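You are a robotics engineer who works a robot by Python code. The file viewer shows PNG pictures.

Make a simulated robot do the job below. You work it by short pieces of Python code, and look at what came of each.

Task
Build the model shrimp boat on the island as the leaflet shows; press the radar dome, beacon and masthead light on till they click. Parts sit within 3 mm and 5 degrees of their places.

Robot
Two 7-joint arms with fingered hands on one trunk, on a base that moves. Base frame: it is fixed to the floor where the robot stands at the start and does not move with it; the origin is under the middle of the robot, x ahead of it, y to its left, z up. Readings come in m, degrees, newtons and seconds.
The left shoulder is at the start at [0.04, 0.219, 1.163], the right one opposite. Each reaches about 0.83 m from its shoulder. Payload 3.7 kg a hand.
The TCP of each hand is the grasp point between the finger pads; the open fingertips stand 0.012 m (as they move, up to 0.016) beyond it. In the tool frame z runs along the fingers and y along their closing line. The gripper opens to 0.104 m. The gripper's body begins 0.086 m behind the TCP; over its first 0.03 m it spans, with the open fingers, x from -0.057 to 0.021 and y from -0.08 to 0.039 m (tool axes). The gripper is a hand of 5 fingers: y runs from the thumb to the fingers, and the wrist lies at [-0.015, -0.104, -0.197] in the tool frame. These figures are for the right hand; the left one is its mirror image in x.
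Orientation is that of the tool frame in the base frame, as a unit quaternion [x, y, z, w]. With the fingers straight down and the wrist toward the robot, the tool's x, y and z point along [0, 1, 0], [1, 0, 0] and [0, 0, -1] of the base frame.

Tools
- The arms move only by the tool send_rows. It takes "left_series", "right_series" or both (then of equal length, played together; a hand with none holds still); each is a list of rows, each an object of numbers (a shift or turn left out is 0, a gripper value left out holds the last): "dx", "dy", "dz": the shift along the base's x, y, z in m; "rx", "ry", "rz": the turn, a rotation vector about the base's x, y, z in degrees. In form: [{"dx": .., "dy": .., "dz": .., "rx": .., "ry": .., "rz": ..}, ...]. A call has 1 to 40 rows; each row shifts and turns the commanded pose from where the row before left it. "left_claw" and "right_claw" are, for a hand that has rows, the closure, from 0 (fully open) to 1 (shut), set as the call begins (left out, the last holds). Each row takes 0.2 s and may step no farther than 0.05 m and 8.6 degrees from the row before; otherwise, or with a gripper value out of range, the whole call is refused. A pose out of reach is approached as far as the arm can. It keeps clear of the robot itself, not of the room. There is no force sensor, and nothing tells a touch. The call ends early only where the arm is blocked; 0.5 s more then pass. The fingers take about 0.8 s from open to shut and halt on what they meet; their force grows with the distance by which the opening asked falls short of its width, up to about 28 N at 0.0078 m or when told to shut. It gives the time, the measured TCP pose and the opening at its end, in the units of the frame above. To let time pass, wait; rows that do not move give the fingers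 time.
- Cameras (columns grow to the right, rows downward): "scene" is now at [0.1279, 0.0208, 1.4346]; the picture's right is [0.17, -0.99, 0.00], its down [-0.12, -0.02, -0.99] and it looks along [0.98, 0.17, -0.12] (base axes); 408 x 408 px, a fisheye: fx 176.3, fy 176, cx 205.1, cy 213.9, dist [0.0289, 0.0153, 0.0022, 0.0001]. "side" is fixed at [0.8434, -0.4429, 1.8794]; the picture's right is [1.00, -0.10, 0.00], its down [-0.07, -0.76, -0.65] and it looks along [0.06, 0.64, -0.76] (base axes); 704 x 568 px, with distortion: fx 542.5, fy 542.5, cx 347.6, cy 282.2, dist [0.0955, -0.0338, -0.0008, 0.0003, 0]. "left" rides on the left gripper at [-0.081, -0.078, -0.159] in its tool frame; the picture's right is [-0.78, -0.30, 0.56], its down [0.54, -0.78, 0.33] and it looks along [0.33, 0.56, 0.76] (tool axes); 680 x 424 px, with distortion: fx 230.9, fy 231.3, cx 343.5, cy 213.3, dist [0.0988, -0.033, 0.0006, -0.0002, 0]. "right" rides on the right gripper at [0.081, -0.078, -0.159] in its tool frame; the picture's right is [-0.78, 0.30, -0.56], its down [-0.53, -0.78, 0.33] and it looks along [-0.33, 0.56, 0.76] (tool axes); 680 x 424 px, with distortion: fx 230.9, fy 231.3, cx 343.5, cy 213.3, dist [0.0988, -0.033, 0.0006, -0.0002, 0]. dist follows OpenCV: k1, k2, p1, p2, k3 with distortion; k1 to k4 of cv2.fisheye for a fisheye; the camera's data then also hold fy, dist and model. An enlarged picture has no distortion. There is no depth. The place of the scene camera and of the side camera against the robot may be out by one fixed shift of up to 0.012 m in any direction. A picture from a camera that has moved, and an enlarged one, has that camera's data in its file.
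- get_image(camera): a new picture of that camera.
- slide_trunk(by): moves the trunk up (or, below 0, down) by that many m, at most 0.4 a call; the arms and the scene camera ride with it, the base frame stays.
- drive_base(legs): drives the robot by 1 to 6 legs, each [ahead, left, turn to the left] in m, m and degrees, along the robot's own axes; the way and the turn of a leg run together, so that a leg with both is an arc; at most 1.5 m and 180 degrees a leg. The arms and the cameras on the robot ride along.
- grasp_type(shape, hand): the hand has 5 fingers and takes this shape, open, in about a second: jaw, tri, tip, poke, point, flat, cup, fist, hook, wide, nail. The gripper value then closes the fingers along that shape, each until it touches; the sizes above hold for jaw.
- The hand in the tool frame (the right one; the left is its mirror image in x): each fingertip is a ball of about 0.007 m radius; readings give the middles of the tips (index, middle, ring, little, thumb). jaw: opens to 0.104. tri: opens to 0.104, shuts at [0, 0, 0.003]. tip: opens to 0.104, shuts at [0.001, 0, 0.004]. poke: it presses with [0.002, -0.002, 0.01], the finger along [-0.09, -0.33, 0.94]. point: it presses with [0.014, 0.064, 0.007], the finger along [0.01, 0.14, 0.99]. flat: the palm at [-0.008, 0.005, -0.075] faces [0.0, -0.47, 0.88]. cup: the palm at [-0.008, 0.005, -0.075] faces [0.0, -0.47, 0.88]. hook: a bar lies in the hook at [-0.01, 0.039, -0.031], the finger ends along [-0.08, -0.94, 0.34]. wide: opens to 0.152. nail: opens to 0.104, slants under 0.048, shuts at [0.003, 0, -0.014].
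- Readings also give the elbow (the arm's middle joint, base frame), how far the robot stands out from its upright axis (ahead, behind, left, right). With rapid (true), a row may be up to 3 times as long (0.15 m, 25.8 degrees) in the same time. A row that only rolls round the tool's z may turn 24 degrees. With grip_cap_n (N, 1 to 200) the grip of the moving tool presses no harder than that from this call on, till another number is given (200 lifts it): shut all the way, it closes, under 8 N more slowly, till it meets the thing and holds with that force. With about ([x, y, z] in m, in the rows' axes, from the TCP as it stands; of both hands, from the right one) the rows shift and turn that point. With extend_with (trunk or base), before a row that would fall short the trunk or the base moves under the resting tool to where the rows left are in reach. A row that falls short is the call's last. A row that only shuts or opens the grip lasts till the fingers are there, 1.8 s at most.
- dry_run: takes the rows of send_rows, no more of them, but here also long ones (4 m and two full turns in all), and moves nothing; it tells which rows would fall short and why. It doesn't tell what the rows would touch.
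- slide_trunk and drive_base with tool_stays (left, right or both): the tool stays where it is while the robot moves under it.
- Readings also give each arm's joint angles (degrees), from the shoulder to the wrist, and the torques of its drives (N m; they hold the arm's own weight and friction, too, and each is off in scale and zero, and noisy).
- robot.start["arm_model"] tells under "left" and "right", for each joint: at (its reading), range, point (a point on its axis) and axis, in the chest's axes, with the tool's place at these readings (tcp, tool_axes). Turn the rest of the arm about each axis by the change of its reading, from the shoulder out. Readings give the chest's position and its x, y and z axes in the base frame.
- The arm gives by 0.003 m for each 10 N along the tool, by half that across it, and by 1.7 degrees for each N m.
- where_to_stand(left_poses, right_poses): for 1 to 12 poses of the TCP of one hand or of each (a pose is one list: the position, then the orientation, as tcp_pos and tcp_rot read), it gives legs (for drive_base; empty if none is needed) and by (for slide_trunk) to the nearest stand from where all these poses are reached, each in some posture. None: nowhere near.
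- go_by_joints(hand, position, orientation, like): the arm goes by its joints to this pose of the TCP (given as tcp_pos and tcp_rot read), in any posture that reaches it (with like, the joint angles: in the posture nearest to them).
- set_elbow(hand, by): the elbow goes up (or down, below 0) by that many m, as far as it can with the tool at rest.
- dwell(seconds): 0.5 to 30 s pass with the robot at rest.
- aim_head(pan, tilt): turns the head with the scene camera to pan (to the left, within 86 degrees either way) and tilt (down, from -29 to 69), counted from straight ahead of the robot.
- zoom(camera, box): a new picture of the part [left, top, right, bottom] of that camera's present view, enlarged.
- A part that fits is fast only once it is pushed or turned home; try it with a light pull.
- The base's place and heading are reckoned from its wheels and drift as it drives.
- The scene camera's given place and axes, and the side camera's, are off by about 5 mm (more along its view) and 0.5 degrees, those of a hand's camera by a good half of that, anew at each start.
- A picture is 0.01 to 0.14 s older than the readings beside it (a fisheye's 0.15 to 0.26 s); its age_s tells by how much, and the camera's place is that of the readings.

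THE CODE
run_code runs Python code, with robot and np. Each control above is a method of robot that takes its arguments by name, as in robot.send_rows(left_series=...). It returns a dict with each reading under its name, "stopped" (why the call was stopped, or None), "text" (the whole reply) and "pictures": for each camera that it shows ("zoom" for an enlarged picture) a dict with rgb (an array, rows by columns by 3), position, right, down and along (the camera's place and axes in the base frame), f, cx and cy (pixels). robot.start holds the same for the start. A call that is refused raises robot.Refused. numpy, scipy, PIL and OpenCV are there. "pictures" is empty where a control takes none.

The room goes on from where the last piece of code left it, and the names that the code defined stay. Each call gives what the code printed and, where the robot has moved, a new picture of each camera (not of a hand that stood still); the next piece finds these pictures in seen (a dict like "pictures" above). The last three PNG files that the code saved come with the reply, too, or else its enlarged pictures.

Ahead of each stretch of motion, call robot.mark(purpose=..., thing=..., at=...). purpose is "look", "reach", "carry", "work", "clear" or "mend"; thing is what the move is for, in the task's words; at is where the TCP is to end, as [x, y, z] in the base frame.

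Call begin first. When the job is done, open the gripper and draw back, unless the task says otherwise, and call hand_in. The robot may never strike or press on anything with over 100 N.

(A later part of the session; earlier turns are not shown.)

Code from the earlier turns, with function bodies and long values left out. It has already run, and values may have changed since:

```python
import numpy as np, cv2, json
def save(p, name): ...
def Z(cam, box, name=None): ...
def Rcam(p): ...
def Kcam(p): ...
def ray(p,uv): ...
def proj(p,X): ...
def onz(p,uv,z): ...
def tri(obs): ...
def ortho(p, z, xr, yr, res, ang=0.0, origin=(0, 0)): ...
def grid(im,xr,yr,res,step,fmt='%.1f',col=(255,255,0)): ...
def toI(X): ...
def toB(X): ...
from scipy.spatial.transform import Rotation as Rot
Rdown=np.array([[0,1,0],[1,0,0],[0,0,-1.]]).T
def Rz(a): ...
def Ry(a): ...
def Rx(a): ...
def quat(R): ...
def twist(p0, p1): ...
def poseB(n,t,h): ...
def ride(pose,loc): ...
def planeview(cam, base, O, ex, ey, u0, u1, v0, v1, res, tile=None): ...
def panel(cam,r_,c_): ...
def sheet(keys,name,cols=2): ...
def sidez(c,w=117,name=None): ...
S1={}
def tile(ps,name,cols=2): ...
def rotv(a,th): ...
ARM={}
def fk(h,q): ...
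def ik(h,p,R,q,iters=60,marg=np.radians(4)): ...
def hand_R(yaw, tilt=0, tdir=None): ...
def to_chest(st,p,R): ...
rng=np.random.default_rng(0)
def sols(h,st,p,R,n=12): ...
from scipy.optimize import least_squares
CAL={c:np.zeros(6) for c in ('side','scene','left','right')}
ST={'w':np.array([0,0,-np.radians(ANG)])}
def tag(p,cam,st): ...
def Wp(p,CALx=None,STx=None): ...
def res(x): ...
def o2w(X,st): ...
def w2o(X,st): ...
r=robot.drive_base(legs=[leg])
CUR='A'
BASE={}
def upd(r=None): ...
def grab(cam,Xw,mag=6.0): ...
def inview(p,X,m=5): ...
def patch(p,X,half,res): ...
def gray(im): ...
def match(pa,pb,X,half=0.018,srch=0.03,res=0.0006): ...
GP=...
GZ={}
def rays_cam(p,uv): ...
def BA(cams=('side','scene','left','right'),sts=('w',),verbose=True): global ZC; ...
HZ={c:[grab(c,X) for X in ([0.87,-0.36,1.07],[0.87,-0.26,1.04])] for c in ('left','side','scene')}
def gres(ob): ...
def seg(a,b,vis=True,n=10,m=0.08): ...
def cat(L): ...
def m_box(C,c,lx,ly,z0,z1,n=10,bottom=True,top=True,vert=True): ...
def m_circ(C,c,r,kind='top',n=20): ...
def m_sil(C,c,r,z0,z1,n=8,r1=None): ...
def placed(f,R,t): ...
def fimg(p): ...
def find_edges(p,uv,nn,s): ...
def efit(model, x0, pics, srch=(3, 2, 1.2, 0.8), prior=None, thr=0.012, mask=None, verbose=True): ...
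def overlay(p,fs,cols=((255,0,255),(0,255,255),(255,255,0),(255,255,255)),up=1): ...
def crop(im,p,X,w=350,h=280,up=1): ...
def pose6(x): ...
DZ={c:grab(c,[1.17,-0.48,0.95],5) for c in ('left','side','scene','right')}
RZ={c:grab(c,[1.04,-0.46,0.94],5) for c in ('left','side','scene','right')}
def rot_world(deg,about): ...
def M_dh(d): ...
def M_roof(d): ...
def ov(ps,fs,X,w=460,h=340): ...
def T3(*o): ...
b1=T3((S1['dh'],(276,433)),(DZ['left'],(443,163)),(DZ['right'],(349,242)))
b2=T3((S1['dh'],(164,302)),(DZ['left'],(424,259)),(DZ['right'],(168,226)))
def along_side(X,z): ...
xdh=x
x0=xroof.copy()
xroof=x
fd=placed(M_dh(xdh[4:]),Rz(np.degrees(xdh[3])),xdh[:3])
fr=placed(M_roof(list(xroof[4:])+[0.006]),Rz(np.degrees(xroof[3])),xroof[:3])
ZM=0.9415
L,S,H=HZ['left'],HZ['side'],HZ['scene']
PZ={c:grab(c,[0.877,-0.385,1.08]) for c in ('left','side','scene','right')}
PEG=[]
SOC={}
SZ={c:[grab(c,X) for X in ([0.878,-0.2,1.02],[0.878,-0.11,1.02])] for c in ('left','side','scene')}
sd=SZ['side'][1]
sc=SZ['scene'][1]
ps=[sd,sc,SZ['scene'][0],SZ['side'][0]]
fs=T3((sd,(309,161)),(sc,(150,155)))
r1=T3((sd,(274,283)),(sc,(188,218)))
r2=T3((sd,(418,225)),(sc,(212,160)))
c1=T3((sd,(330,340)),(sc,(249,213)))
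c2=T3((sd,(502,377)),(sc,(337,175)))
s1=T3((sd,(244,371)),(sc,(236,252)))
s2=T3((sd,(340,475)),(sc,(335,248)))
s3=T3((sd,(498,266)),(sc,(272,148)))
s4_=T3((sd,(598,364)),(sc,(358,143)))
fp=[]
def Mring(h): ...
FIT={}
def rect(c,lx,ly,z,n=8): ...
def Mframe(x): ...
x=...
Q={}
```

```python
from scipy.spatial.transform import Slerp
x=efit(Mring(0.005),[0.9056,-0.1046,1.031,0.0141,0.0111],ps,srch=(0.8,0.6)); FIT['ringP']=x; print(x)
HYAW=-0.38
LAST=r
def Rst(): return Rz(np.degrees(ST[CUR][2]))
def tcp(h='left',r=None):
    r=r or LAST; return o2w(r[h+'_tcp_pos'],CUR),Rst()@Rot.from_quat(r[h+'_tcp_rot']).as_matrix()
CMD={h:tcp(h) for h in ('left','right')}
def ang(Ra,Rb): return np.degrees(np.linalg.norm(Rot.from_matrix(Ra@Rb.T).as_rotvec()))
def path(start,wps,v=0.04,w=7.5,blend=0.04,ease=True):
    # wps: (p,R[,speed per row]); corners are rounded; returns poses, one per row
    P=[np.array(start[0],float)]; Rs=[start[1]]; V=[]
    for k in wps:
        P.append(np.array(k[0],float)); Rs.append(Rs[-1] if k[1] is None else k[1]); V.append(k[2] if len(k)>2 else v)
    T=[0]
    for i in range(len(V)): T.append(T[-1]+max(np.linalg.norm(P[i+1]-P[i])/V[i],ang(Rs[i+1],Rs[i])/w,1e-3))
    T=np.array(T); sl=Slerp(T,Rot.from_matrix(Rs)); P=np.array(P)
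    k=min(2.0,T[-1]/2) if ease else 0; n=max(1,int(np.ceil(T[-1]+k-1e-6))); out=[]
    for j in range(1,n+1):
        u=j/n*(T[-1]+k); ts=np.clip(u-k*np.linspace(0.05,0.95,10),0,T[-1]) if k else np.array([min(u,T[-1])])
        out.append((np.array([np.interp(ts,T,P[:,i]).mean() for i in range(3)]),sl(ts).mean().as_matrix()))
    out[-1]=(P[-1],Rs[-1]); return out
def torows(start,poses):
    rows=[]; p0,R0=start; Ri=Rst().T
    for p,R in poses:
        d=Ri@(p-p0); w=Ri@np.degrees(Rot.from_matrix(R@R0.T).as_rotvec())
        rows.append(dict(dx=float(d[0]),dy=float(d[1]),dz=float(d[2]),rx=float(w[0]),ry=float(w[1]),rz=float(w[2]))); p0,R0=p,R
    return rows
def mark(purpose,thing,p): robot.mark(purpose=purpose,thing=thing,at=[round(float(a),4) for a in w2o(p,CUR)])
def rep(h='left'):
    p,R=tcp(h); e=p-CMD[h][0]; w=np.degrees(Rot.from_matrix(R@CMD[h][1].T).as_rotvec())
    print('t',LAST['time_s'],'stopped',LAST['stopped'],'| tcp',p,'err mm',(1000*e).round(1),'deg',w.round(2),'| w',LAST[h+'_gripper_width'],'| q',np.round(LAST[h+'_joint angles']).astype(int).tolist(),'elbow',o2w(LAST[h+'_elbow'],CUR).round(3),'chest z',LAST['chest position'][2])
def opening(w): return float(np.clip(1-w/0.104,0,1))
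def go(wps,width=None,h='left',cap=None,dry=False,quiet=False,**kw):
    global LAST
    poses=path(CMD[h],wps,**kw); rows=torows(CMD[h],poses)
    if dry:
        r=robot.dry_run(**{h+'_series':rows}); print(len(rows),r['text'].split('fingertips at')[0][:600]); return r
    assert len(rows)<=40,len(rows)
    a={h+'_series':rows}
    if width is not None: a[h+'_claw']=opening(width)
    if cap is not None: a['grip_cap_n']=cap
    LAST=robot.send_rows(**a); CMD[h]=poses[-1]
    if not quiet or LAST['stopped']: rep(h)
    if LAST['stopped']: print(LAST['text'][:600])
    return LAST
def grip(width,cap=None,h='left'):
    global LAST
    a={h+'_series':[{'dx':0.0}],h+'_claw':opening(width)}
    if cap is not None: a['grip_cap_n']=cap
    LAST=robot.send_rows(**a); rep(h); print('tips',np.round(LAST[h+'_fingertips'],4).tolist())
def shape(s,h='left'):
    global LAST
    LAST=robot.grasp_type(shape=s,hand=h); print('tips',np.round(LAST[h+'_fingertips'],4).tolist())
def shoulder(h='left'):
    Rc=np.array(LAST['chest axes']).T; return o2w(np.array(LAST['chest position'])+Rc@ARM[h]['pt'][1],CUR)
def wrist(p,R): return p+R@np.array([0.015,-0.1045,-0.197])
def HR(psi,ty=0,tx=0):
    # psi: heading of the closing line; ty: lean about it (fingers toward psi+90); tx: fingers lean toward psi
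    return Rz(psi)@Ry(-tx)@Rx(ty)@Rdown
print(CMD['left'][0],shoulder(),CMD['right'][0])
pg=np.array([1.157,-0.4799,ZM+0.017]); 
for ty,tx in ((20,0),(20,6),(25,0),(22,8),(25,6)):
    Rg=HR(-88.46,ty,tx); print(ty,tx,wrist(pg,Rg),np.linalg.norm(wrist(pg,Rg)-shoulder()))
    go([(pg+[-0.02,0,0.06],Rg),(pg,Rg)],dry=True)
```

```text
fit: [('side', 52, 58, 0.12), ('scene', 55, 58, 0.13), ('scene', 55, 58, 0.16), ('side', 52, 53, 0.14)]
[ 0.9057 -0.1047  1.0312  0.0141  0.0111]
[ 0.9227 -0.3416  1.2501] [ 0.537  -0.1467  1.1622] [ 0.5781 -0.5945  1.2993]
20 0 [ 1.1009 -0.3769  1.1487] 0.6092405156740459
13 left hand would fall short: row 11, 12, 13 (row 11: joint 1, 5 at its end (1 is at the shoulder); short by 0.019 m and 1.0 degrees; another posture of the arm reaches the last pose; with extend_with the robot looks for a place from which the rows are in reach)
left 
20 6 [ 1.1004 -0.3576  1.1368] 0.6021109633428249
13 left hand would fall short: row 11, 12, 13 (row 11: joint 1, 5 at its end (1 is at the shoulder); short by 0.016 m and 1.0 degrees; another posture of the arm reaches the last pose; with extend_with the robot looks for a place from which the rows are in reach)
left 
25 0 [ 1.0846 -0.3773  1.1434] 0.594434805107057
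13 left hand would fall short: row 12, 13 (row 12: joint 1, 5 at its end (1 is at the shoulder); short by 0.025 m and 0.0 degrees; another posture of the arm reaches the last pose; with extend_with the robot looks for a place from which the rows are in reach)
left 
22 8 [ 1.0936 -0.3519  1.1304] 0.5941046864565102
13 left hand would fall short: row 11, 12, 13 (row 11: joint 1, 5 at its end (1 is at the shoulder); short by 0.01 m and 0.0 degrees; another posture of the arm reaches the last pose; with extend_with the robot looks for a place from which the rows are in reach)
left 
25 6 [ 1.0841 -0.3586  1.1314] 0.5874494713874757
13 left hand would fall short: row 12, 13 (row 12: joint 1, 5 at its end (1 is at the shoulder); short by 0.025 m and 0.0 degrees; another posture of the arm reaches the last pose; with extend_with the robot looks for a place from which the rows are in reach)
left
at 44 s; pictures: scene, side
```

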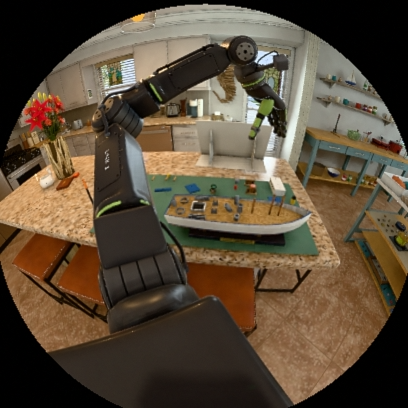

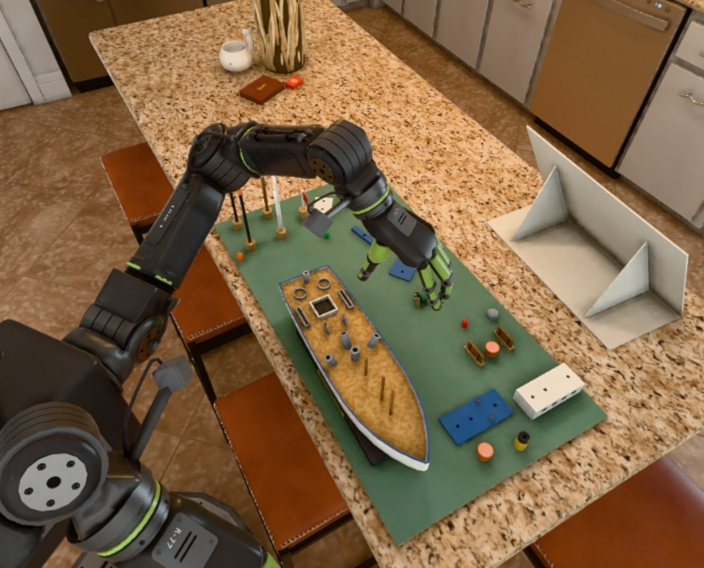

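```python
def chestT():
    Rc=Rst()@np.array(LAST['chest axes']).T; U,_,Vt=np.linalg.svd(Rc); return o2w(LAST['chest position'],CUR),U@Vt
def ikw(p,R,q,dz=0,h='left',**k):
    c,Rc=chestT(); c=c+[0,0,dz]; q,e,pts=ik(h,Rc.T@(p-c),Rc.T@R,q,**k); return q,e,pts@Rc.T+c
def fkw(q,dz=0,h='left'):
    c,Rc=chestT(); c=c+[0,0,dz]; P,R,pts,ax=fk(h,q); return Rc@P+c,Rc@R,pts@Rc.T+c
def family(p,R,q,dz=0,h='left'):
    q,e,pts=ikw(p,R,q,dz,h)
    if e>1e-3: return None
    lim=ARM[h]['lim']; out=[]
    for sg in (1,-1):
        qq=q.copy(); prev=None; L=[]
        for i in range(70):
            P,RR,pt,axs=fk(h,qq); J=np.vstack([np.cross(axs,P-pt).T,0.25*axs.T]); nv=np.linalg.svd(J)[2][-1]
            nv=nv*sg*np.sign(nv[np.abs(nv).argmax()]) if prev is None else nv*np.sign(nv@prev); prev=nv
            q2=qq+0.1*nv
            if (q2<lim[:,0]+0.07).any() or (q2>lim[:,1]-0.07).any(): break
            qq,e,pts=ikw(p,R,q2,dz,h,iters=8); L.append((qq,pts[3]))
        out=L[::-1]+[(q,ikw(p,R,q,dz,h)[2][3])] if sg==1 else out+L
    return out
PO={'dh pick':((1.157,-0.48,0.9585),HR(-88.5,22,8)),'dh place':((0.877,-0.39,1.042),HR(-0.4,22,8)),'dh hover':((0.877,-0.39,1.125),HR(-0.4,22,8)),
'roof pick':((1.038,-0.454,0.953),HR(-89)),'roof place':((0.877,-0.366,1.07),HR(0)),'funnel':((1.07,-0.53,0.965),HR(-45)),'fun place':((0.878,-0.324,1.085),HR(-45)),
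'red':((1.14,-0.275,0.955),HR(-20)),'green':((1.015,0.1,0.955),HR(30)),'wh':((1.04,0.185,0.957),HR(56)),'wh place+':((0.877,-0.394,1.075),HR(90)),'wh place-':((0.877,-0.394,1.075),HR(-90)),
'wr':((1.12,-0.075,0.953),HR(-55)),'wr2':((1.12,-0.075,0.953),HR(35)),'dome':((1.21,-0.28,0.955),HR(-12,0,5)),'beacon':((0.81,0.14,0.957),HR(-60)),'beacon2':((0.81,0.14,0.957),HR(60)),
'hatch':((1.125,0.19,0.96),HR(85,-10)),'hatch2':((1.125,0.19,0.96),HR(-5,20)),'hatch pl0':((0.879,-0.158,1.045),HR(0,20)),'hatch pl90':((0.879,-0.158,1.045),HR(90,-10)),'hatch pl-90':((0.879,-0.158,1.045),HR(-90,-10)),
'winch':((1.11,-0.17,0.965),HR(-90,10)),'winch pl':((0.879,-0.208,1.048),HR(-90,10)),'door2':((1.19,-0.345,0.965),HR(0,0,0)),'doorP':((0.925,-0.161,1.05),HR(0)),'doorS':((0.832,-0.161,1.05),HR(0,-25)),
'ml':((1.225,0.08,0.955),HR(18,0,12)),'ml pl':((0.878,-0.285,1.2),HR(-45,0,12)),'mast':((0.92,0.16,1.1),HR(0)),'mast pl':((0.878,-0.285,1.21),HR(-45))}
for seed in ([120,45,125,70,120,-50,100],[120,45,125,70,-60,50,-80]):
  print('seed',seed)
  for k,(p,R) in PO.items():
    F=None
    for tr in range(6):
        F=family(np.array(p),R,np.radians(seed)+(rng.normal(0,0.5,7) if tr else 0))
        if F and F[0][0][1]<1.6 and np.sign(F[len(F)//2][0][5])==np.sign(seed[5]): break
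    if not F: print(k,'none'); continue
    i=int(np.argmax([f[1][2] for f in F])); zs=[f[1][2] for f in F]
    print('%-11s'%k,'elbow z %.2f..%.2f'%(min(zs),max(zs)),'top q',np.degrees(F[i][0]).round().astype(int).tolist(),F[i][1].round(2))
```

```text
seed [120, 45, 125, 70, 120, -50, 100]
dh pick none
dh place none
dh hover none
roof pick   elbow z 1.08..1.27 top q [115, 18, 143, 58, 72, 63, 78] [ 0.79 -0.31  1.27]
roof place none
funnel      elbow z 1.06..1.27 top q [112, 5, 141, 56, 67, 37, 130] [ 0.75 -0.36  1.27]
fun place   elbow z 1.42..1.47 top q [165, -4, 138, 125, 72, 31, 92] [ 0.59 -0.23  1.47]
red         elbow z 1.03..1.32 top q [128, 30, 143, 72, 55, 21, 127] [ 0.8  -0.23  1.32]
green       elbow z 0.96..1.37 top q [164, 43, 100, 97, 87, 6, 99] [ 0.76 -0.06  1.37]
wh          elbow z 1.33..1.33 top q [166, 53, 100, 77, 146, -18, 57] [ 0.78 -0.03  1.33]
wh place+ none
wh place-   elbow z 1.31..1.44 top q [154, 3, 142, 106, 63, 57, 69] [ 0.65 -0.25  1.44]
wr none
wr2         elbow z 1.33..1.34 top q [145, 42, 138, 81, 123, -24, 81] [ 0.8  -0.13  1.34]
dome        elbow z 1.05..1.26 top q [115, 32, 142, 52, 49, 24, 148] [ 0.83 -0.24  1.26]
beacon      elbow z 1.23..1.31 top q [164, 58, 58, 93, 68, 90, 19] [ 0.78 -0.01  1.31]
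beacon2     elbow z 0.93..1.41 top q [165, 33, 81, 131, 158, 18, 46] [ 0.73 -0.09  1.41]
hatch       elbow z 1.25..1.25 top q [152, 67, 122, 44, 138, -46, 88] [ 0.81 -0.02  1.25]
hatch2      elbow z 1.06..1.28 top q [165, 64, 101, 54, 31, 22, 114] [ 0.79 -0.    1.28]
hatch pl0   elbow z 1.41..1.45 top q [156, -11, 130, 138, 85, 0, 104] [ 0.58 -0.28  1.45]
hatch pl90  elbow z 1.44..1.45 top q [157, 0, 142, 124, 146, -47, 136] [ 0.63 -0.25  1.45]
hatch pl-90 none
winch none
winch pl    elbow z 1.30..1.45 top q [165, 13, 117, 121, 59, 56, 35] [ 0.66 -0.16  1.45]
door2 none
doorP       elbow z 1.08..1.46 top q [166, 6, 123, 130, 88, 9, 95] [ 0.63 -0.19  1.46]
doorS none
ml          elbow z 1.23..1.23 top q [145, 70, 139, 43, 157, -16, 11] [ 0.82 -0.02  1.23]
ml pl       elbow z 1.13..1.17 top q [-59, 87, 110, 123, 86, -95, 36] [0.79 0.04 1.17]
mast        elbow z 1.21..1.41 top q [165, 34, 66, 94, 72, 59, 87] [ 0.73 -0.08  1.41]
mast pl     elbow z 1.18..1.21 top q [163, 83, -115, 112, 93, -101, 35] [0.8  0.02 1.21]
seed [120, 45, 125, 70, -60, 50, -80]
dh pick     elbow z 1.12..1.21 top q [102, 24, 143, 35, 85, 52, 69] [ 0.82 -0.29  1.21]
dh place none
dh hover none
roof pick   elbow z 1.09..1.27 top q [114, 17, 142, 58, 73, 64, 78] [ 0.79 -0.31  1.27]
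roof place none
funnel none
fun place   elbow z 1.42..1.47 top q [166, -3, 138, 125, -109, -30, -87] [ 0.59 -0.22  1.47]
red         elbow z 0.99..1.31 top q [128, 29, 141, 72, -123, -22, -55] [ 0.8  -0.23  1.31]
green       elbow z 0.94..1.37 top q [164, 43, 100, 97, -93, -6, -81] [ 0.76 -0.06  1.37]
wh          elbow z 1.32..1.33 top q [166, 53, 100, 77, -34, 18, -123] [ 0.78 -0.03  1.33]
wh place+   elbow z 1.36..1.36 top q [132, -19, 142, 81, 7, 86, -63] [ 0.6  -0.39  1.36]
wh place-   elbow z 1.31..1.44 top q [154, 4, 143, 106, 62, 55, 70] [ 0.65 -0.25  1.44]
wr          elbow z 1.09..1.28 top q [146, 59, 129, 55, 42, 56, 85] [ 0.82 -0.06  1.28]
wr2         elbow z 1.31..1.34 top q [145, 42, 138, 81, -57, 24, -99] [ 0.8  -0.13  1.34]
dome none
beacon      elbow z 1.23..1.32 top q [166, 57, 58, 93, -113, -88, -160] [ 0.78 -0.01  1.32]
beacon2     elbow z 0.92..1.41 top q [165, 33, 81, 131, -21, -18, -136] [ 0.73 -0.09  1.41]
hatch       elbow z 1.06..1.25 top q [152, 67, 122, 44, -42, 46, -92] [ 0.81 -0.02  1.25]
hatch2      elbow z 1.04..1.28 top q [165, 64, 101, 54, -149, -22, -66] [ 0.8  -0.    1.28]
hatch pl0   elbow z 1.44..1.45 top q [157, -11, 130, 138, -85, 1, -86] [ 0.58 -0.28  1.45]
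hatch pl90  elbow z 1.38..1.45 top q [157, 0, 142, 124, -34, 47, -44] [ 0.63 -0.25  1.45]
hatch pl-90 elbow z 1.32..1.43 top q [164, 26, 115, 104, 40, 72, 57] [ 0.71 -0.12  1.43]
winch       elbow z 1.13..1.29 top q [137, 52, 139, 55, 44, 65, 58] [ 0.83 -0.11  1.29]
winch pl    elbow z 1.00..1.10 top q [-59, 65, 88, 121, -77, 83, 149] [0.72 0.11 1.1 ]
door2       elbow z 1.25..1.25 top q [111, 24, 143, 45, 20, 32, -167] [ 0.81 -0.28  1.25]
doorP       elbow z 1.08..1.46 top q [166, 6, 123, 130, -91, -9, -85] [ 0.63 -0.19  1.46]
doorS none
ml          elbow z 1.23..1.23 top q [147, 70, 140, 43, -28, 16, -166] [ 0.82 -0.02  1.23]
ml pl       elbow z 1.12..1.17 top q [-60, 87, 110, 123, -94, 95, -144] [0.79 0.04 1.17]
mast        elbow z 1.21..1.41 top q [166, 33, 66, 94, -109, -58, -93] [ 0.72 -0.08  1.41]
mast pl     elbow z 1.30..1.33 top q [121, -19, 70, 112, -92, -104, -85] [ 0.62 -0.41  1.33]
at 44 s; pictures: none, as the robot has not moved
```

```python
Z0={}
for h in ARM:
    P,R,pts,axs=fk(h,np.zeros(7)); Z0[h]=(P,R,pts,axs); print(h,axs.round(3).tolist(),pts[[1,3,5]].round(3).tolist())
def dec3(R,a1,a2,a3):
    # R (N,3,3) = rot(a1)rot(a2)rot(a3); a1.a2=a2.a3=0 ; two solutions
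    b=np.cross(a2,a3); A=a1@a3; B=a1@b; v=R@a3; d=np.clip((v@a1)/np.hypot(A,B),-1,1); out=[]
    for s in (1,-1):
        t2=np.arctan2(B,A)+s*np.arccos(d); m=np.cos(t2)[:,None]*a3+np.sin(t2)[:,None]*b
        t1=np.arctan2(np.cross(m,v)@a1,(m*v).sum(1)-(m@a1)*(v@a1))
        R12=Rot.from_rotvec(t1[:,None]*a1).as_matrix()@Rot.from_rotvec(t2[:,None]*a2).as_matrix(); w=(np.swapaxes(R12,1,2)@R)@a2
        t3=np.arctan2(np.cross(a2,w)@a3,w@a2); out.append((np.stack([t1,t2,t3],1)+np.pi)%(2*np.pi)-np.pi)
    return out
_q4=np.radians(np.linspace(7,150,300)); D4={}
for h in ARM:
    P0_,R0_,pt,ax=Z0[h]; D4[h]=np.linalg.norm(Rot.from_rotvec(_q4[:,None]*ax[3]).apply(pt[5]-pt[3])+pt[3]-pt[1],axis=1)
PHI=np.radians(np.arange(-180,180,3.0))
def aik(p,R,h='left',chest=None,marg=3):
    c,Rc=chest or chestT(); P0_,R0_,pt,ax=Z0[h]; pc=Rc.T@(np.array(p)-c); Rt=Rc.T@R@R0_.T; Wv=pc+Rt@(pt[5]-P0_)-pt[1]; d=np.linalg.norm(Wv)
    if d>D4[h].max() or d<D4[h].min(): return d,[]
    q4=np.interp(-d,-D4[h],_q4); R4=rotv(ax[3],q4); w=R4@(pt[5]-pt[3])+pt[3]-pt[1]; e=pt[3]-pt[1]
    def fr(u,v): u=u/np.linalg.norm(u); v=v-u*(u@v); v/=np.linalg.norm(v); return np.array([u,v,np.cross(u,v)]).T
    Rr=fr(Wv,Rc.T@np.array([0,0,1.]))@fr(w,e).T; Rs=Rot.from_rotvec(PHI[:,None]*Wv/d).as_matrix()@Rr
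    el=(Rs@e+pt[1])@Rc.T+c; Rw=np.swapaxes(Rs@R4,1,2)@Rt; lim=ARM[h]['lim']; out=[]
    for qs in dec3(Rs,*ax[:3]):
        for qw in dec3(Rw,*ax[4:]):
            q=np.c_[qs,np.full(len(PHI),q4),qw]; m=np.degrees(np.minimum(q-lim[:,0],lim[:,1]-q)).min(1)
            for i in np.where(m>marg)[0]: out.append((np.degrees(PHI[i]),np.degrees(q[i]),el[i],m[i]))
    return d,out
def runs(a):
    a=sorted(set(int(round(x)) for x in a)); o=[]
    for x in a:
        if o and x-o[-1][1]<=3: o[-1][1]=x
        else: o.append([x,x])
    return ' '.join('%d..%d'%tuple(x) for x in o)
def summ(k,p,R,h='left',chest=None):
    d,o=aik(p,R,h,chest); s='%-11s d=%.3f'%(k,d)
    for nm,f in (('A+',lambda q:q[1]<90 and q[5]>0),('A-',lambda q:q[1]<90 and q[5]<0),('B+',lambda q:q[1]>90 and q[5]>0),('B-',lambda q:q[1]>90 and q[5]<0)):
        a=[x[0] for x in o if f(x[1]) and abs(x[0])<=120]
        if a: s+=' | %s %s'%(nm,runs(a))
    print(s)
d,o=aik(*tcp()); i=np.argmin([np.abs(x[1]-LAST['left_joint angles']).max() for x in o]); print('now',o[i])
for k,(p,R) in PO.items(): summ(k,p,R)
```

```text
left [[0.0, -1.0, -0.002], [1.0, 0.0, 0.001], [-0.001, -0.002, 1.0], [0.0, -1.0, -0.002], [-0.001, -0.002, 1.0], [0.0, -1.0, -0.002], [-0.001, -0.002, 1.0]] [[0.039, 0.217, 0.001], [0.059, 0.218, -0.316], [0.039, 0.218, -0.609]]
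right [[0.0, -1.0, -0.002], [-1.0, 0.0, -0.001], [0.001, 0.002, -1.0], [-0.0, -1.0, -0.002], [0.001, 0.002, -1.0], [-0.0, -1.0, -0.002], [0.001, 0.002, -1.0]] [[0.039, -0.221, 0.0], [0.059, -0.221, -0.317], [0.039, -0.22, -0.61]]
now (np.float64(-93.0), array([ -6.5541, 115.532 ,  38.1931,  91.9159, 108.2362, -81.5877,  17.6806]), array([ 0.7833, -0.0072,  1.3069]), np.float64(31.468002416300603))
dh pick     d=0.594 | A+ -120..-45 30..114 | A- -120..-57 30..120
dh place    d=0.372 | A+ -69..-51 | A- -69..-51 | B+ -69..-51 | B- -69..-51
dh hover    d=0.392 | A+ -63..-48 | A- -63..-48 | B+ -63..-51 | B- -63..-51
roof pick   d=0.553 | A+ -120..-54 27..120 | A- -120..-54 27..120 | B+ -48..-18 | B- -18..-18
roof place  d=0.329 | A+ -96..-72 | A- -96..-72 | B+ -90..-42 | B- -90..-42
funnel      d=0.557 | A+ -120..-51 33..120 | A- -120..-51 33..120
fun place   d=0.316 | A+ -120..-108 12..42 | A- -120..-108 12..42 | B+ -105..-42 | B- -105..-42
red         d=0.516 | A+ -120..-72 12..120 | A- -120..-72 12..120 | B+ -78..-21 -9..0 | B- -78..-15 0..0
green       d=0.433 | A+ -120..-114 6..120 | A- -120..-114 6..120 | B+ -120..57 | B- -120..57
wh          d=0.501 | A+ -120..-114 6..27 45..117 | A- -120..-114 6..9 27..120 | B+ -120..27 45..57 | B- -120..9 27..57
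wh place+   d=0.491 | A+ 39..42
wh place-   d=0.398 | A+ -93..-87 12..81 | A- -120..-87 12..81 | B+ -93..-36 | B- -96..-45
wr          d=0.561 | A+ -120..-96 -30..120 | A- -120..-96 -18..120 | B+ -120..42 | B- -120..-51 -18..42
wr2         d=0.490 | A+ -120..-93 -18..33 60..99 | A- -120..-93 -18..15 30..120 | B+ -102..12 | B- -102..12
dome        d=0.566 | A+ -120..-60 21..120 | A- -120..-60 21..120 | B+ -54..-15 6..9 | B- -54..-12 9..9
beacon      d=0.450 | A+ 39..72 | A- 39..72 | B+ -18..72 | B- -15..72
beacon2     d=0.291 | A+ -120..-120 21..120 | A- -120..-120 18..120 | B+ 48..63 | B- 48..63
hatch       d=0.581 | A+ -120..-102 -18..120 | A- -120..-102 -18..15 45..120 | B+ -120..45 | B- -120..15 45..45
hatch2      d=0.562 | A+ -120..-111 3..120 | A- -120..-111 3..120 | B+ -120..-99 -51..54 | B- -120..-21 0..54
hatch pl0   d=0.257 | A+ 12..42 111..120 | A- 12..42 111..120 | B+ -93..-42 | B- -93..-42
hatch pl90  d=0.324 | A+ 12..48 114..120 | A- 12..24 114..120 | B+ -66..-36 | B- -42..-36
hatch pl-90 d=0.409 | A+ -120..-117 3..63 | A- -120..-117 3..63 | B+ -120..-24 | B- -120..-57
winch       d=0.559 | A+ -120..-87 -6..111 | A- -120..-87 -6..111 | B+ -87..39 | B- -87..-57 -21..39
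winch pl    d=0.336 | A+ -120..-114 6..72 | A- -120..-114 6..72 | B+ -120..-42 | B- -120..-51
door2       d=0.578 | A+ -120..-54 27..27 | A- -120..-54 27..120 | B+ -21..-12 | B- -21..-12
doorP       d=0.296 | A+ -120..-114 9..120 | A- -120..-114 9..120 | B+ -120..-45 | B- -120..-45
doorS       d=0.216
ml          d=0.583 | A+ -120..-87 -30..-15 6..120 | A- -120..-87 -30..-12 9..120 | B+ -105..-15 6..33 | B- -105..-12 9..33
ml pl       d=0.327 | A+ 27..33 78..84 | A- 27..33 78..84 | B+ -120..-60 | B- -120..-60
mast        d=0.446 | A+ 27..99 | A- 27..99 | B+ 39..84 | B- -120..-111 39..84
mast pl     d=0.374 | A+ -120..-120 27..39 78..90 | A- -120..-120 27..39 78..90 | B+ -120..-57 | B- -120..-57
at 44 s; pictures: none, as the robot has not moved
```

```python
c0,Rc0=chestT(); print(c0,np.degrees(np.arctan2(Rc0[1,0],Rc0[0,0])))
PO['basketA']=((1.0,-0.52,0.96),HR(-60)); PO['beacon pl']=((0.877,-0.409,1.1),HR(-45)); PO['flag pl']=((0.879,-0.079,1.09),HR(-90)); PO['outr']=((0.85,0.16,1.13),HR(-60)); PO['outr2']=((0.85,0.24,1.13),HR(-60))
PO['outS']=((0.765,-0.275,1.21),HR(-90,-22)); PO['outP']=((0.99,-0.275,1.21),HR(-90,22)); PO['boom pl']=((0.878,-0.18,1.14),HR(-90,0,32)); PO['doorS']=((0.832,-0.161,1.05),HR(0,35)); PO['basS']=((0.852,-0.104,1.045),HR(-90))
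PO['ct']=((1.09,0.06,0.953),HR(12));PO['ct pl']=((0.878,-0.285,1.17),HR(-90))
def best(p,R,chest,br='B',zmin=1.17):
    d,o=aik(p,R,chest=chest); o=[x for x in o if (x[1][1]>90)==(br=='B') and x[1][5]<0 and x[2][2]>zmin and (br=='B' or x[1][2]<0)]
    if not o: return '   --   '
    b=max(o,key=lambda x:x[3]); return '%3d@%4d'%(b[3],b[0])
cfg=[(-55,1.162),(-70,1.162),(-80,1.162),(-90,1.162),(-70,1.225),(-80,1.225),(-90,1.225),(-80,1.10)]
print(' '*12,' '.join('%8s'%('%d/%.2f'%c) for c in cfg),'| A:',)
for k,(p,R) in PO.items():
    print('%-12s'%k,' '.join(best(p,R,(np.array([c0[0],c0[1],z]),Rz(hd))) for hd,z in cfg),'|',' '.join(best(p,R,(np.array([c0[0],c0[1],z]),Rz(hd)),'A') for hd,z in [(-55,1.162),(-55,1.225),(-30,1.225)]))
```

```text
[ 0.3389 -0.2435  1.162 ] -53.87878278408106
             -55/1.16 -70/1.16 -80/1.16 -90/1.16 -70/1.23 -80/1.23 -90/1.23 -80/1.10 | A:
dh pick         --     18@ -21  36@ -78  33@ -78   4@ -27  29@ -21  37@ -14  23@ -14 |  25@ -72  29@ -93    --   
dh place      11@ -59  16@ -51  11@ -59   6@ -69  17@ -54  10@ -63   5@ -69  14@ -54 |  11@ -59  12@ -59  22@ -54
dh hover       8@ -57  12@ -54  12@ -54   9@ -63  15@ -54  12@ -57   7@ -66   8@ -57 |   9@ -57  10@ -59  22@ -48
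roof pick      5@ -18  39@ -78  42@ -84  27@ -78  23@ -63  41@ -78  30@ -72  32@ -75 |  44@ -84  55@ -96    --   
roof place    20@ -75  11@ -87   6@ -96   4@-102   7@ -96    --       --     13@ -84 |  16@ -81  17@ -81  32@ -69
funnel         3@ -36  26@ -48  52@ -87  36@ -87  16@ -33  53@ -78  38@ -69  43@ -78 |  48@ -84  54@ -99    --   
fun place     18@-102  12@-105   7@-105    --      8@-108   5@-108    --      5@ -99 |    --       --     32@-108
red           30@ -51  40@ -84  25@ -81  24@  45  43@ -69  30@ -42  30@  36  23@ -75 |  36@ -84  66@ -84  35@-102
green         16@ -75  25@  51  23@  72  29@  84  31@  45  27@  66  49@  81  11@  75 |    --       --     52@ -81
wh            24@ -75  31@  54  11@  -9  38@  84  36@  48  53@  78  36@  81   9@  -6 |    --       --     45@ -81
wh place+       --      4@ -36   6@ -36   6@ -39   3@ -29   5@ -27   6@ -29   6@ -42 |    --       --      7@ -36
wh place-     36@ -90  29@-102  21@-102   4@-102  26@-108  19@-108   3@-108  19@ -96 |  36@-102  33@-108  55@ -90
wr            37@ -81  34@  36  20@  72  23@  72  41@  24  28@  63  24@  59  22@   0 |    --       --     23@-108
wr2           45@ -72  26@ -81  21@  45  32@  54  30@ -48  28@  27  36@  48  17@  57 |    --       --     45@ -81
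dome          11@ -27  50@ -81  35@ -78  31@  39  52@ -69  40@ -48  37@  27  32@ -69 |  42@ -81  48@ -96    --   
beacon        17@  21    --      6@  63   9@  54   6@  72  11@  59  10@  59    --    |    --       --       --   
beacon2        5@  59  20@  51  17@  81  35@  87  21@  45  21@  75  36@  81    --    |    --       --       --   
hatch         42@ -75  33@ -29  17@ -66    --     31@ -69    --       --       --    |    --       --       --   
hatch2        34@ -66  22@ -39  27@  72    --     24@ -48  21@  54    --       --    |    --       --     39@ -99
hatch pl0      5@ -90    --       --       --       --       --       --       --    |    --       --     20@ -72
hatch pl90     4@ -36   5@ -51    --       --       --      4@ -75    --       --    |    --       --       --   
hatch pl-90   28@ -96   5@ -96  12@  48  10@  29   8@  57  16@  39  11@  21   6@  45 |    --       --     42@ -93
winch         34@ -84  33@ -84  33@  27  13@  -9  35@ -84  34@  14  16@  72  28@  27 |    --     45@ -93    --   
winch pl      22@ -99    --       --       --       --       --       --       --    |    --       --     33@-105
door2          4@ -18  40@ -59  44@ -87  30@ -87  23@ -45  46@ -72  34@ -36  39@ -75 |  45@ -84  43@-102    --   
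doorP         13@ -99   3@ -99    --     13@  69    --       --     14@  57    --    |    --       --     25@ -99
doorS           --       --       --       --       --       --       --       --    |    --       --     13@ -59
ml            41@ -72  37@  21  25@ -57    --     32@ -93  14@ -99    --       --    |    --       --       --   
ml pl         20@-123  17@-123   3@-123    --      9@-126    --       --      3@-119 |    --       --     26@-119
mast          16@  72   4@  24  12@  87  20@  75  10@  93  15@  87  23@  75   9@  87 |    --       --       --   
mast pl       31@ -96  23@-111  13@-123   4@-135  18@-119  12@-126    --     12@-119 |   9@-123    --     38@ -93
basketA       11@ -45  39@ -66  45@ -87  29@ -87  28@ -45  47@ -78  31@ -66  39@ -78 |  46@ -84  65@ -93  30@-105
beacon pl     26@ -90  18@-105  14@-105   8@-105  13@-111  10@-111   7@-111  21@ -99 |  26@-102  22@-111  43@ -90
flag pl       19@-105   6@  51   9@  39    --      8@  36  10@  29    --      4@  39 |    --       --     36@ -99
outr          11@  33    --       --       --       --       --       --       --    |    --       --       --   
outr2         12@  -3    --       --       --      3@ -57    --       --       --    |    --       --       --   
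outS          24@-111  19@-117  12@-126    --     21@-117  10@-129    --     10@-119 |    --       --     33@-102
outP          39@ -99  29@-114  20@-126   9@-132  29@-117  19@-132   8@-138  19@-119 |  23@-123    --     49@ -93
boom pl        9@ -99    --       --       --      7@  21   7@  18    --       --    |    --       --     22@-102
basS          14@ -96   3@  45   6@  33    --      6@  27   8@  21    --      6@  45 |    --       --       --   
ct            28@ -81  28@  48  24@  72  40@  84  34@  39  27@  63  46@  81  15@  12 |    --       --     63@ -84
ct pl         36@ -96  25@-111  14@-119    --     25@-117  13@-126    --     12@-114 |    --       --     44@ -93
at 44 s; pictures: none, as the robot has not moved
```

```python
def bestA(p,R,chest=None,sg=-1,zmin=1.15):
    d,o=aik(p,R,chest=chest); o=[x for x in o if x[1][1]<90 and x[1][2]<0 and np.sign(x[1][5])==sg and x[2][2]>zmin]
    return max(o,key=lambda x:x[3]) if o else None
for k in ('dh pick','dh hover','dh place','roof pick','roof place','funnel','red','wh place-','dome'):
    for sg in (1,-1):
        b=bestA(*PO[k],sg=sg); print('%-10s'%k,sg,None if b is None else (round(b[0]),b[1].round().astype(int).tolist(),b[2].round(2),round(b[3])))
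Rg=HR(-88.46,22,8); pg=np.array([1.157,-0.4799,ZM+0.017]); pre=pg+[-0.02,0.005,0.09]
q0=np.radians(LAST['left_joint angles'])
for sg in (1,-1):
    b=bestA(pre,Rg,sg=sg); print(sg,b)
    for s in np.linspace(0,1,9):
        P,R,pts=fkw(q0+s*(np.radians(b[1])-q0)); print('   %.2f tcp'%s,P.round(2),'wrist',pts[5].round(2),'elbow',pts[3].round(2),'cam',(P+R@[-0.081,-0.078,-0.159]).round(2))
```

```text
dh pick    1 (-84, [88, 50, -95, 35, -55, 43, 109], array([ 0.85, -0.19,  1.15]), 33)
dh pick    -1 (-84, [88, 50, -95, 35, 125, -43, -71], array([ 0.85, -0.19,  1.15]), 33)
dh hover   1 (-57, [143, 40, -135, 108, -95, 105, -85], array([ 0.79, -0.16,  1.36]), 10)
dh hover   -1 (-57, [143, 40, -135, 108, 85, -105, 95], array([ 0.79, -0.16,  1.36]), 10)
dh place   1 (-60, [131, 43, -133, 113, -103, 104, -76], array([ 0.82, -0.18,  1.31]), 11)
dh place   -1 (-60, [131, 43, -133, 113, 77, -104, 104], array([ 0.82, -0.18,  1.31]), 11)
roof pick  1 (-81, [96, 60, -104, 58, -57, 56, 133], array([ 0.85, -0.13,  1.18]), 39)
roof pick  -1 (-90, [88, 60, -89, 58, 114, -60, -44], array([ 0.85, -0.13,  1.16]), 50)
roof place 1 (-78, [143, 65, -130, 123, -104, 96, -78], array([ 0.82, -0.06,  1.27]), 17)
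roof place -1 (-78, [143, 65, -130, 123, 76, -96, 102], array([ 0.82, -0.06,  1.27]), 17)
funnel     1 (-75, [100, 47, -111, 56, -90, 48, -158], array([ 0.85, -0.2 ,  1.19]), 14)
funnel     -1 (-93, [88, 48, -86, 56, 75, -56, 20], array([ 0.85, -0.2 ,  1.16]), 54)
red        1 (-81, [112, 79, -120, 72, -104, 51, -146], array([ 0.83, -0.03,  1.18]), 26)
red        -1 (-90, [85, 80, -86, 72, 71, -57, 32], array([ 0.83, -0.03,  1.16]), 58)
wh place-  1 (-90, [148, 78, -135, 106, -69, 63, 168], array([ 0.82, -0.01,  1.22]), 4)
wh place-  -1 (-108, [75, 79, -51, 106, 99, -77, -8], array([ 0.83, -0.03,  1.15]), 38)
dome       1 (-75, [102, 68, -116, 52, -100, 44, -145], array([ 0.85, -0.09,  1.18]), 27)
dome       -1 (-90, [85, 69, -86, 52, 68, -51, 33], array([ 0.85, -0.08,  1.15]), 50)
1 (np.float64(-114.00000000000001), array([ 84.251 ,  53.7597, -60.9872,  46.8996, -90.5316,  59.1209, 126.1023]), array([ 0.8541, -0.1647,  1.1511]), np.float64(44.89962194817186))
   0.00 tcp [ 0.92 -0.34  1.25] wrist [ 0.87 -0.25  1.45] elbow [ 0.78 -0.01  1.31] cam [ 0.81 -0.33  1.41]
   0.12 tcp [ 1.07 -0.29  1.29] wrist [ 0.93 -0.18  1.42] elbow [0.78 0.02 1.27] cam [ 0.91 -0.29  1.41]
   0.25 tcp [ 1.17 -0.22  1.32] wrist [ 0.98 -0.13  1.38] elbow [0.79 0.04 1.23] cam [ 0.99 -0.24  1.39]
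   0.38 tcp [ 1.23 -0.19  1.32] wrist [ 1.02 -0.11  1.32] elbow [0.8  0.03 1.19] cam [ 1.03 -0.21  1.35]
   0.50 tcp [ 1.25 -0.22  1.31] wrist [ 1.05 -0.12  1.26] elbow [0.81 0.01 1.15] cam [ 1.05 -0.22  1.29]
   0.62 tcp [ 1.23 -0.3   1.26] wrist [ 1.07 -0.16  1.22] elbow [ 0.83 -0.02  1.13] cam [ 1.05 -0.26  1.23]
   0.75 tcp [ 1.2  -0.41  1.19] wrist [ 1.08 -0.21  1.2 ] elbow [ 0.84 -0.07  1.12] cam [ 1.03 -0.3   1.18]
   0.88 tcp [ 1.16 -0.47  1.11] wrist [ 1.08 -0.28  1.2 ] elbow [ 0.85 -0.12  1.13] cam [ 1.01 -0.35  1.15]
   1.00 tcp [ 1.14 -0.48  1.05] wrist [ 1.07 -0.35  1.22] elbow [ 0.85 -0.16  1.15] cam [ 1.   -0.39  1.15]
-1 (np.float64(-114.00000000000001), array([ 84.251 ,  53.7597, -60.9872,  46.8996,  89.4764, -59.1061, -53.9088]), array([ 0.8541, -0.1647,  1.1511]), np.float64(44.89962194817186))
   0.00 tcp [ 0.92 -0.34  1.25] wrist [ 0.87 -0.25  1.45] elbow [ 0.78 -0.01  1.31] cam [ 0.81 -0.33  1.41]
   0.12 tcp [ 0.98 -0.29  1.24] wrist [ 0.93 -0.18  1.42] elbow [0.78 0.02 1.27] cam [ 0.87 -0.27  1.39]
   0.25 tcp [ 1.03 -0.25  1.2 ] wrist [ 0.98 -0.13  1.38] elbow [0.79 0.04 1.23] cam [ 0.92 -0.22  1.36]
   0.38 tcp [ 1.07 -0.24  1.15] wrist [ 1.02 -0.11  1.32] elbow [0.8  0.03 1.19] cam [ 0.96 -0.2   1.3 ]
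   0.50 tcp [ 1.1  -0.26  1.1 ] wrist [ 1.05 -0.12  1.26] elbow [0.81 0.01 1.15] cam [ 0.99 -0.2   1.25]
   0.62 tcp [ 1.12 -0.3   1.05] wrist [ 1.07 -0.16  1.22] elbow [ 0.83 -0.02  1.13] cam [ 1.   -0.23  1.2 ]
   0.75 tcp [ 1.13 -0.35  1.03] wrist [ 1.08 -0.21  1.2 ] elbow [ 0.84 -0.07  1.12] cam [ 1.01 -0.28  1.16]
   0.88 tcp [ 1.13 -0.42  1.02] wrist [ 1.08 -0.28  1.2 ] elbow [ 0.85 -0.12  1.13] cam [ 1.01 -0.33  1.15]
   1.00 tcp [ 1.14 -0.47  1.05] wrist [ 1.07 -0.35  1.22] elbow [ 0.85 -0.16  1.15] cam [ 1.   -0.39  1.15]
at 44 s; pictures: none, as the robot has not moved
```

```python
def like(p,R,phi,sg=-1,br='A'):
    d,o=aik(p,R); o=[x for x in o if (x[1][1]<90)==(br=='A') and np.sign(x[1][5])==sg]
    return min(o,key=lambda x:abs(x[0]-phi))
def simjoint(q1):
    q0=np.radians(LAST['left_joint angles'])
    for s in np.linspace(0,1,9):
        P,R,pts=fkw(q0+s*(np.radians(q1)-q0)); print('   %.2f tcp'%s,P.round(2),'wrist',pts[5].round(2),'elbow',pts[3].round(2),'cam',(P+R@[-0.081,-0.078,-0.159]).round(2))
def gojoint(p,R,q,h='left'):
    global LAST
    LAST=robot.go_by_joints(hand=h,position=[float(a) for a in w2o(p,CUR)],orientation=[float(a) for a in quat(Rst().T@R)],like=[float(a) for a in q]); CMD[h]=(np.array(p),R); rep(h)
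pre=pg+[-0.02,0.005,0.115]; b=like(pre,Rg,-93); print(b); simjoint(b[1])
mark('reach','deckhouse',pg)
gojoint(pre,Rg,b[1]); print(LAST['text'])
```

```text
(np.float64(-93.0), array([101.6168,  54.6159, -93.7134,  45.1514, 110.6201, -52.963 , -55.6186]), array([ 0.8523, -0.1594,  1.2007]), np.float64(43.15142426972814))
   0.00 tcp [ 0.92 -0.34  1.25] wrist [ 0.87 -0.25  1.45] elbow [ 0.78 -0.01  1.31] cam [ 0.81 -0.33  1.41]
   0.12 tcp [ 0.98 -0.29  1.23] wrist [ 0.93 -0.18  1.42] elbow [0.78 0.03 1.27] cam [ 0.88 -0.26  1.39]
   0.25 tcp [ 1.03 -0.26  1.18] wrist [ 0.99 -0.13  1.36] elbow [0.79 0.04 1.23] cam [ 0.93 -0.22  1.34]
   0.38 tcp [ 1.06 -0.25  1.13] wrist [ 1.03 -0.11  1.29] elbow [0.8  0.03 1.18] cam [ 0.97 -0.2   1.29]
   0.50 tcp [ 1.08 -0.28  1.07] wrist [ 1.06 -0.13  1.23] elbow [0.81 0.01 1.15] cam [ 0.99 -0.21  1.23]
   0.62 tcp [ 1.09 -0.33  1.03] wrist [ 1.08 -0.18  1.19] elbow [ 0.83 -0.03  1.14] cam [ 1.   -0.25  1.18]
   0.75 tcp [ 1.1  -0.39  1.01] wrist [ 1.08 -0.24  1.18] elbow [ 0.85 -0.07  1.14] cam [ 1.   -0.3   1.16]
   0.88 tcp [ 1.12 -0.44  1.03] wrist [ 1.08 -0.3   1.2 ] elbow [ 0.85 -0.12  1.16] cam [ 1.   -0.35  1.16]
   1.00 tcp [ 1.14 -0.47  1.07] wrist [ 1.07 -0.35  1.25] elbow [ 0.85 -0.16  1.2 ] cam [ 1.   -0.39  1.18]
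t 48.5 stopped None | tcp [ 1.137  -0.474   1.0741] err mm [-0.   0.9  0.6] deg [0.01 0.17 0.15] | w 0.1035 | q [99, 55, -87, 46, 106, -55, -54] elbow [ 0.849 -0.162  1.193] chest z 1.1628
time_s: 48.5
left_tcp_pos: [1.2498, 0.0783, 1.0741]
left_tcp_rot: [0.966, 0.161, 0.197, 0.039]
left_gripper_width: 0.1035
left_shape: jaw
left_fingertips: [[-0.006, 0.0577, 0.0029], [0.0109, 0.0588, 0.0039], [0.0282, 0.0601, 0.0], [0.043, 0.0573, -0.0191], [0.0006, -0.059, 0.0016]]
left_joint angles: [98.9, 55.0, -87.2, 46.0, 105.6, -54.9, -54.2]
left_joint torques: [13.33, -3.08, 4.2, -0.14, 0.53, 1.07, 0.01]
left_elbow: [0.8888, 0.3006, 1.1934]
right_tcp_pos: [0.7423, -0.1892, 1.3004]
right_tcp_rot: [0.899, 0.437, -0.001, -0.001]
right_gripper_width: 0.1037
right_shape: jaw
right_fingertips: [[0.0058, 0.0578, 0.0041], [-0.0112, 0.0596, 0.0041], [-0.0279, 0.0587, -0.0004], [-0.0431, 0.0575, -0.0192], [-0.0003, -0.0593, 0.0019]]
right_joint angles: [139.6, 17.1, -89.1, 85.3, -78.3, 95.5, -111.1]
right_joint torques: [10.11, 0.75, 4.42, -2.25, -0.71, -0.32, -0.07]
right_elbow: [0.4224, -0.2957, 1.4014]
trunk travel left (down, up): [-0.4, 0.071]
robot x, y, heading: [0.4177, 0.0834, -38.1]
stands out: [0.732, 0.343, 0.586, 0.352]
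chest position: [0.4183, 0.0845, 1.1628]
chest axes: [[0.7857, -0.6186, -0.0021], [0.6186, 0.7857, -0.0019], [0.0028, 0.0002, 1.0]]
head pan, tilt: [61.9, 40.0]
at 49 s; pictures: scene, left, side
```

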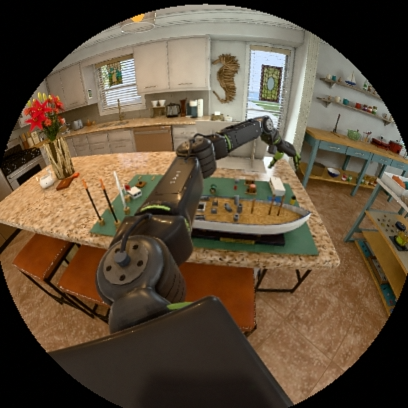

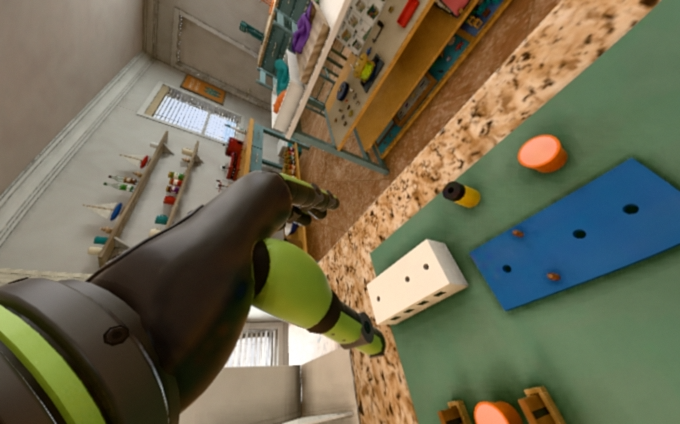

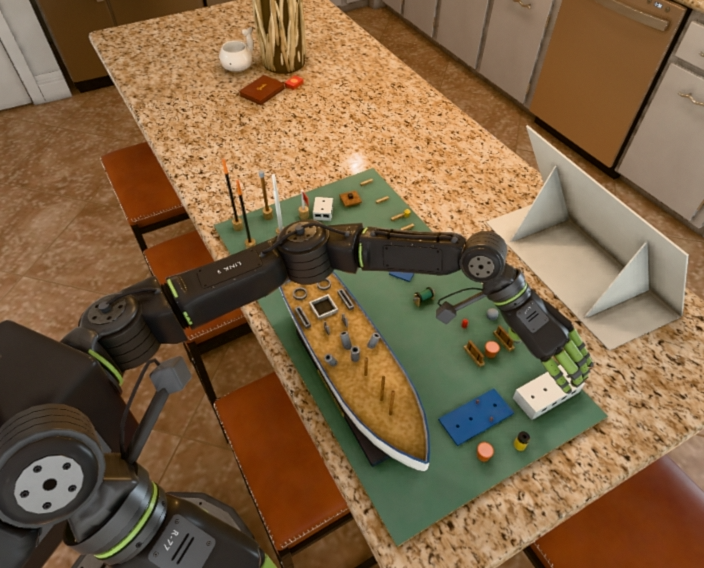

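```python
SIDE0={k:np.array(GZ[GP[1]]['side'][k]) for k in ('position','right','down','along')}
print(SIDE0['position'],seen['side']['position'],S1['dh']['position'],seen['side']['along'],SIDE0['along'])
VC={}; VN=[0]; VID={}
def Wp(p):
    if p['cam']=='side': p={**p,**SIDE0}
    c=CAL[p['cam']]+VC.get(p.get('vid'),0); s=ST[p['st']]
    U,_,Vt=np.linalg.svd(Rcam(p).T); Rc=U@Vt
    pos=p['position']+Rc@c[3:]; Rc=Rc@Rot.from_rotvec(c[:3]).as_matrix()
    Rs=Rz(np.degrees(s[2])); pos=Rs@pos+np.array([s[0],s[1],0]); Rc=Rs@Rc
    q=dict(p); q.update(position=pos,right=Rc[:,0],down=Rc[:,1],along=Rc[:,2]); return q
def tag(p,cam,st): p['cam']=cam; p['st']=('w' if cam=='side' else st); p['vid']=VID.get(cam); return p
def upd(cams=('scene','side','left','right')):
    VN[0]+=1
    for c in cams:
        VID[c]=(c,VN[0]); BASE[c]=tag(robot.get_image(camera=c)['pictures'][c],c,CUR)
def edges_for(p,q,f,s,thr,mask=None):
    P,T,v=f(q['position']); cc=(P-q['position'])@q['along']; v=v&(cc>0.02)
    if not v.any(): return None
    uv=np.atleast_2d(proj(q,P)); t2=np.atleast_2d(proj(q,P+1e-4*T))-uv; t2/=np.linalg.norm(t2,axis=1)[:,None]+1e-12; nn=np.stack([-t2[:,1],t2[:,0]],1)
    h,w=p['rgb'].shape[:2]; v=v&(uv[:,0]>3)&(uv[:,0]<w-4)&(uv[:,1]>3)&(uv[:,1]<h-4)
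    if mask: v=v&mask(p,q,P,uv)
    if not v.any(): return None
    m=1000*np.mean(cc[v])/q['f']; e,g=find_edges(p,uv[v],nn[v],max(2.5,s/m)); ok=g>thr
    return P[v][ok],e[ok],nn[v][ok],m
def register(pics,fs,srch=(2.5,1.5,1,0.6),sig=(0.15,0.0012),thr=0.01,mask=None):
    vid=pics[0]['vid']; f=lambda C: cat([g(C) for g in fs]); VC.setdefault(vid,np.zeros(6))
    for s in srch:
        D=[(p,edges_for(p,Wp(p),f,s,thr,mask)) for p in pics]; D=[(p,d) for p,d in D if d is not None and len(d[0])]
        if not D: print('  reg: nothing seen'); return
        def res(x,split=False):
            VC[vid]=x.copy(); o=np.concatenate([((np.atleast_2d(proj(Wp(p),P))-e)*nn).sum(1)*m/max(0.15,0.6*m) for p,(P,e,nn,m) in D])
            return o if split else np.r_[o,2*x[:3]/np.radians(sig[0]),2*x[3:]/sig[1]]
        x=least_squares(res,VC[vid],x_scale=0.001,loss='cauchy',f_scale=max(1,s)).x; o=res(x,True)
    P=np.concatenate([d[0] for p,d in D]).mean(0); q=Wp(pics[0]); VC[vid]=np.zeros(6); q0=Wp(pics[0]); VC[vid]=x
    dP=Rcam(q0).T@(Rcam(q)@(P-q['position']))+q0['position']-P
    print('  reg',vid,'inl %d/%d'%((np.abs(o)<2).sum(),len(o)),'rot',np.degrees(x[:3]).round(2),'shift',(1000*x[3:]).round(1),'| things seemed off by',(1000*dP).round(1))
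upd()
a=grab('left',[1.17,-0.48,0.96],3.5); b=grab('left',[1.05,-0.455,0.945],3.5)
im0=[overlay(p,[fd,fr]) for p in (a,b)]
register([a,b],[fd,fr])
tile(im0+[overlay(p,[fd,fr]) for p in (a,b)],'a.png')
```

```text
[ 0.8431 -0.443   1.8794] [ 0.8431 -0.443   1.8794] [ 0.8432 -0.4429  1.8794] [ 0.0617  0.643  -0.7634] [ 0.0617  0.643  -0.7634]
  reg ('left', 1) inl 287/294 rot [ 0.05 -0.04 -0.01] shift [-1.8 -3.2 -6.2] | things seemed off by [ 4.8 -0.8 -5.4]
at 49 s; pictures: a.png
```

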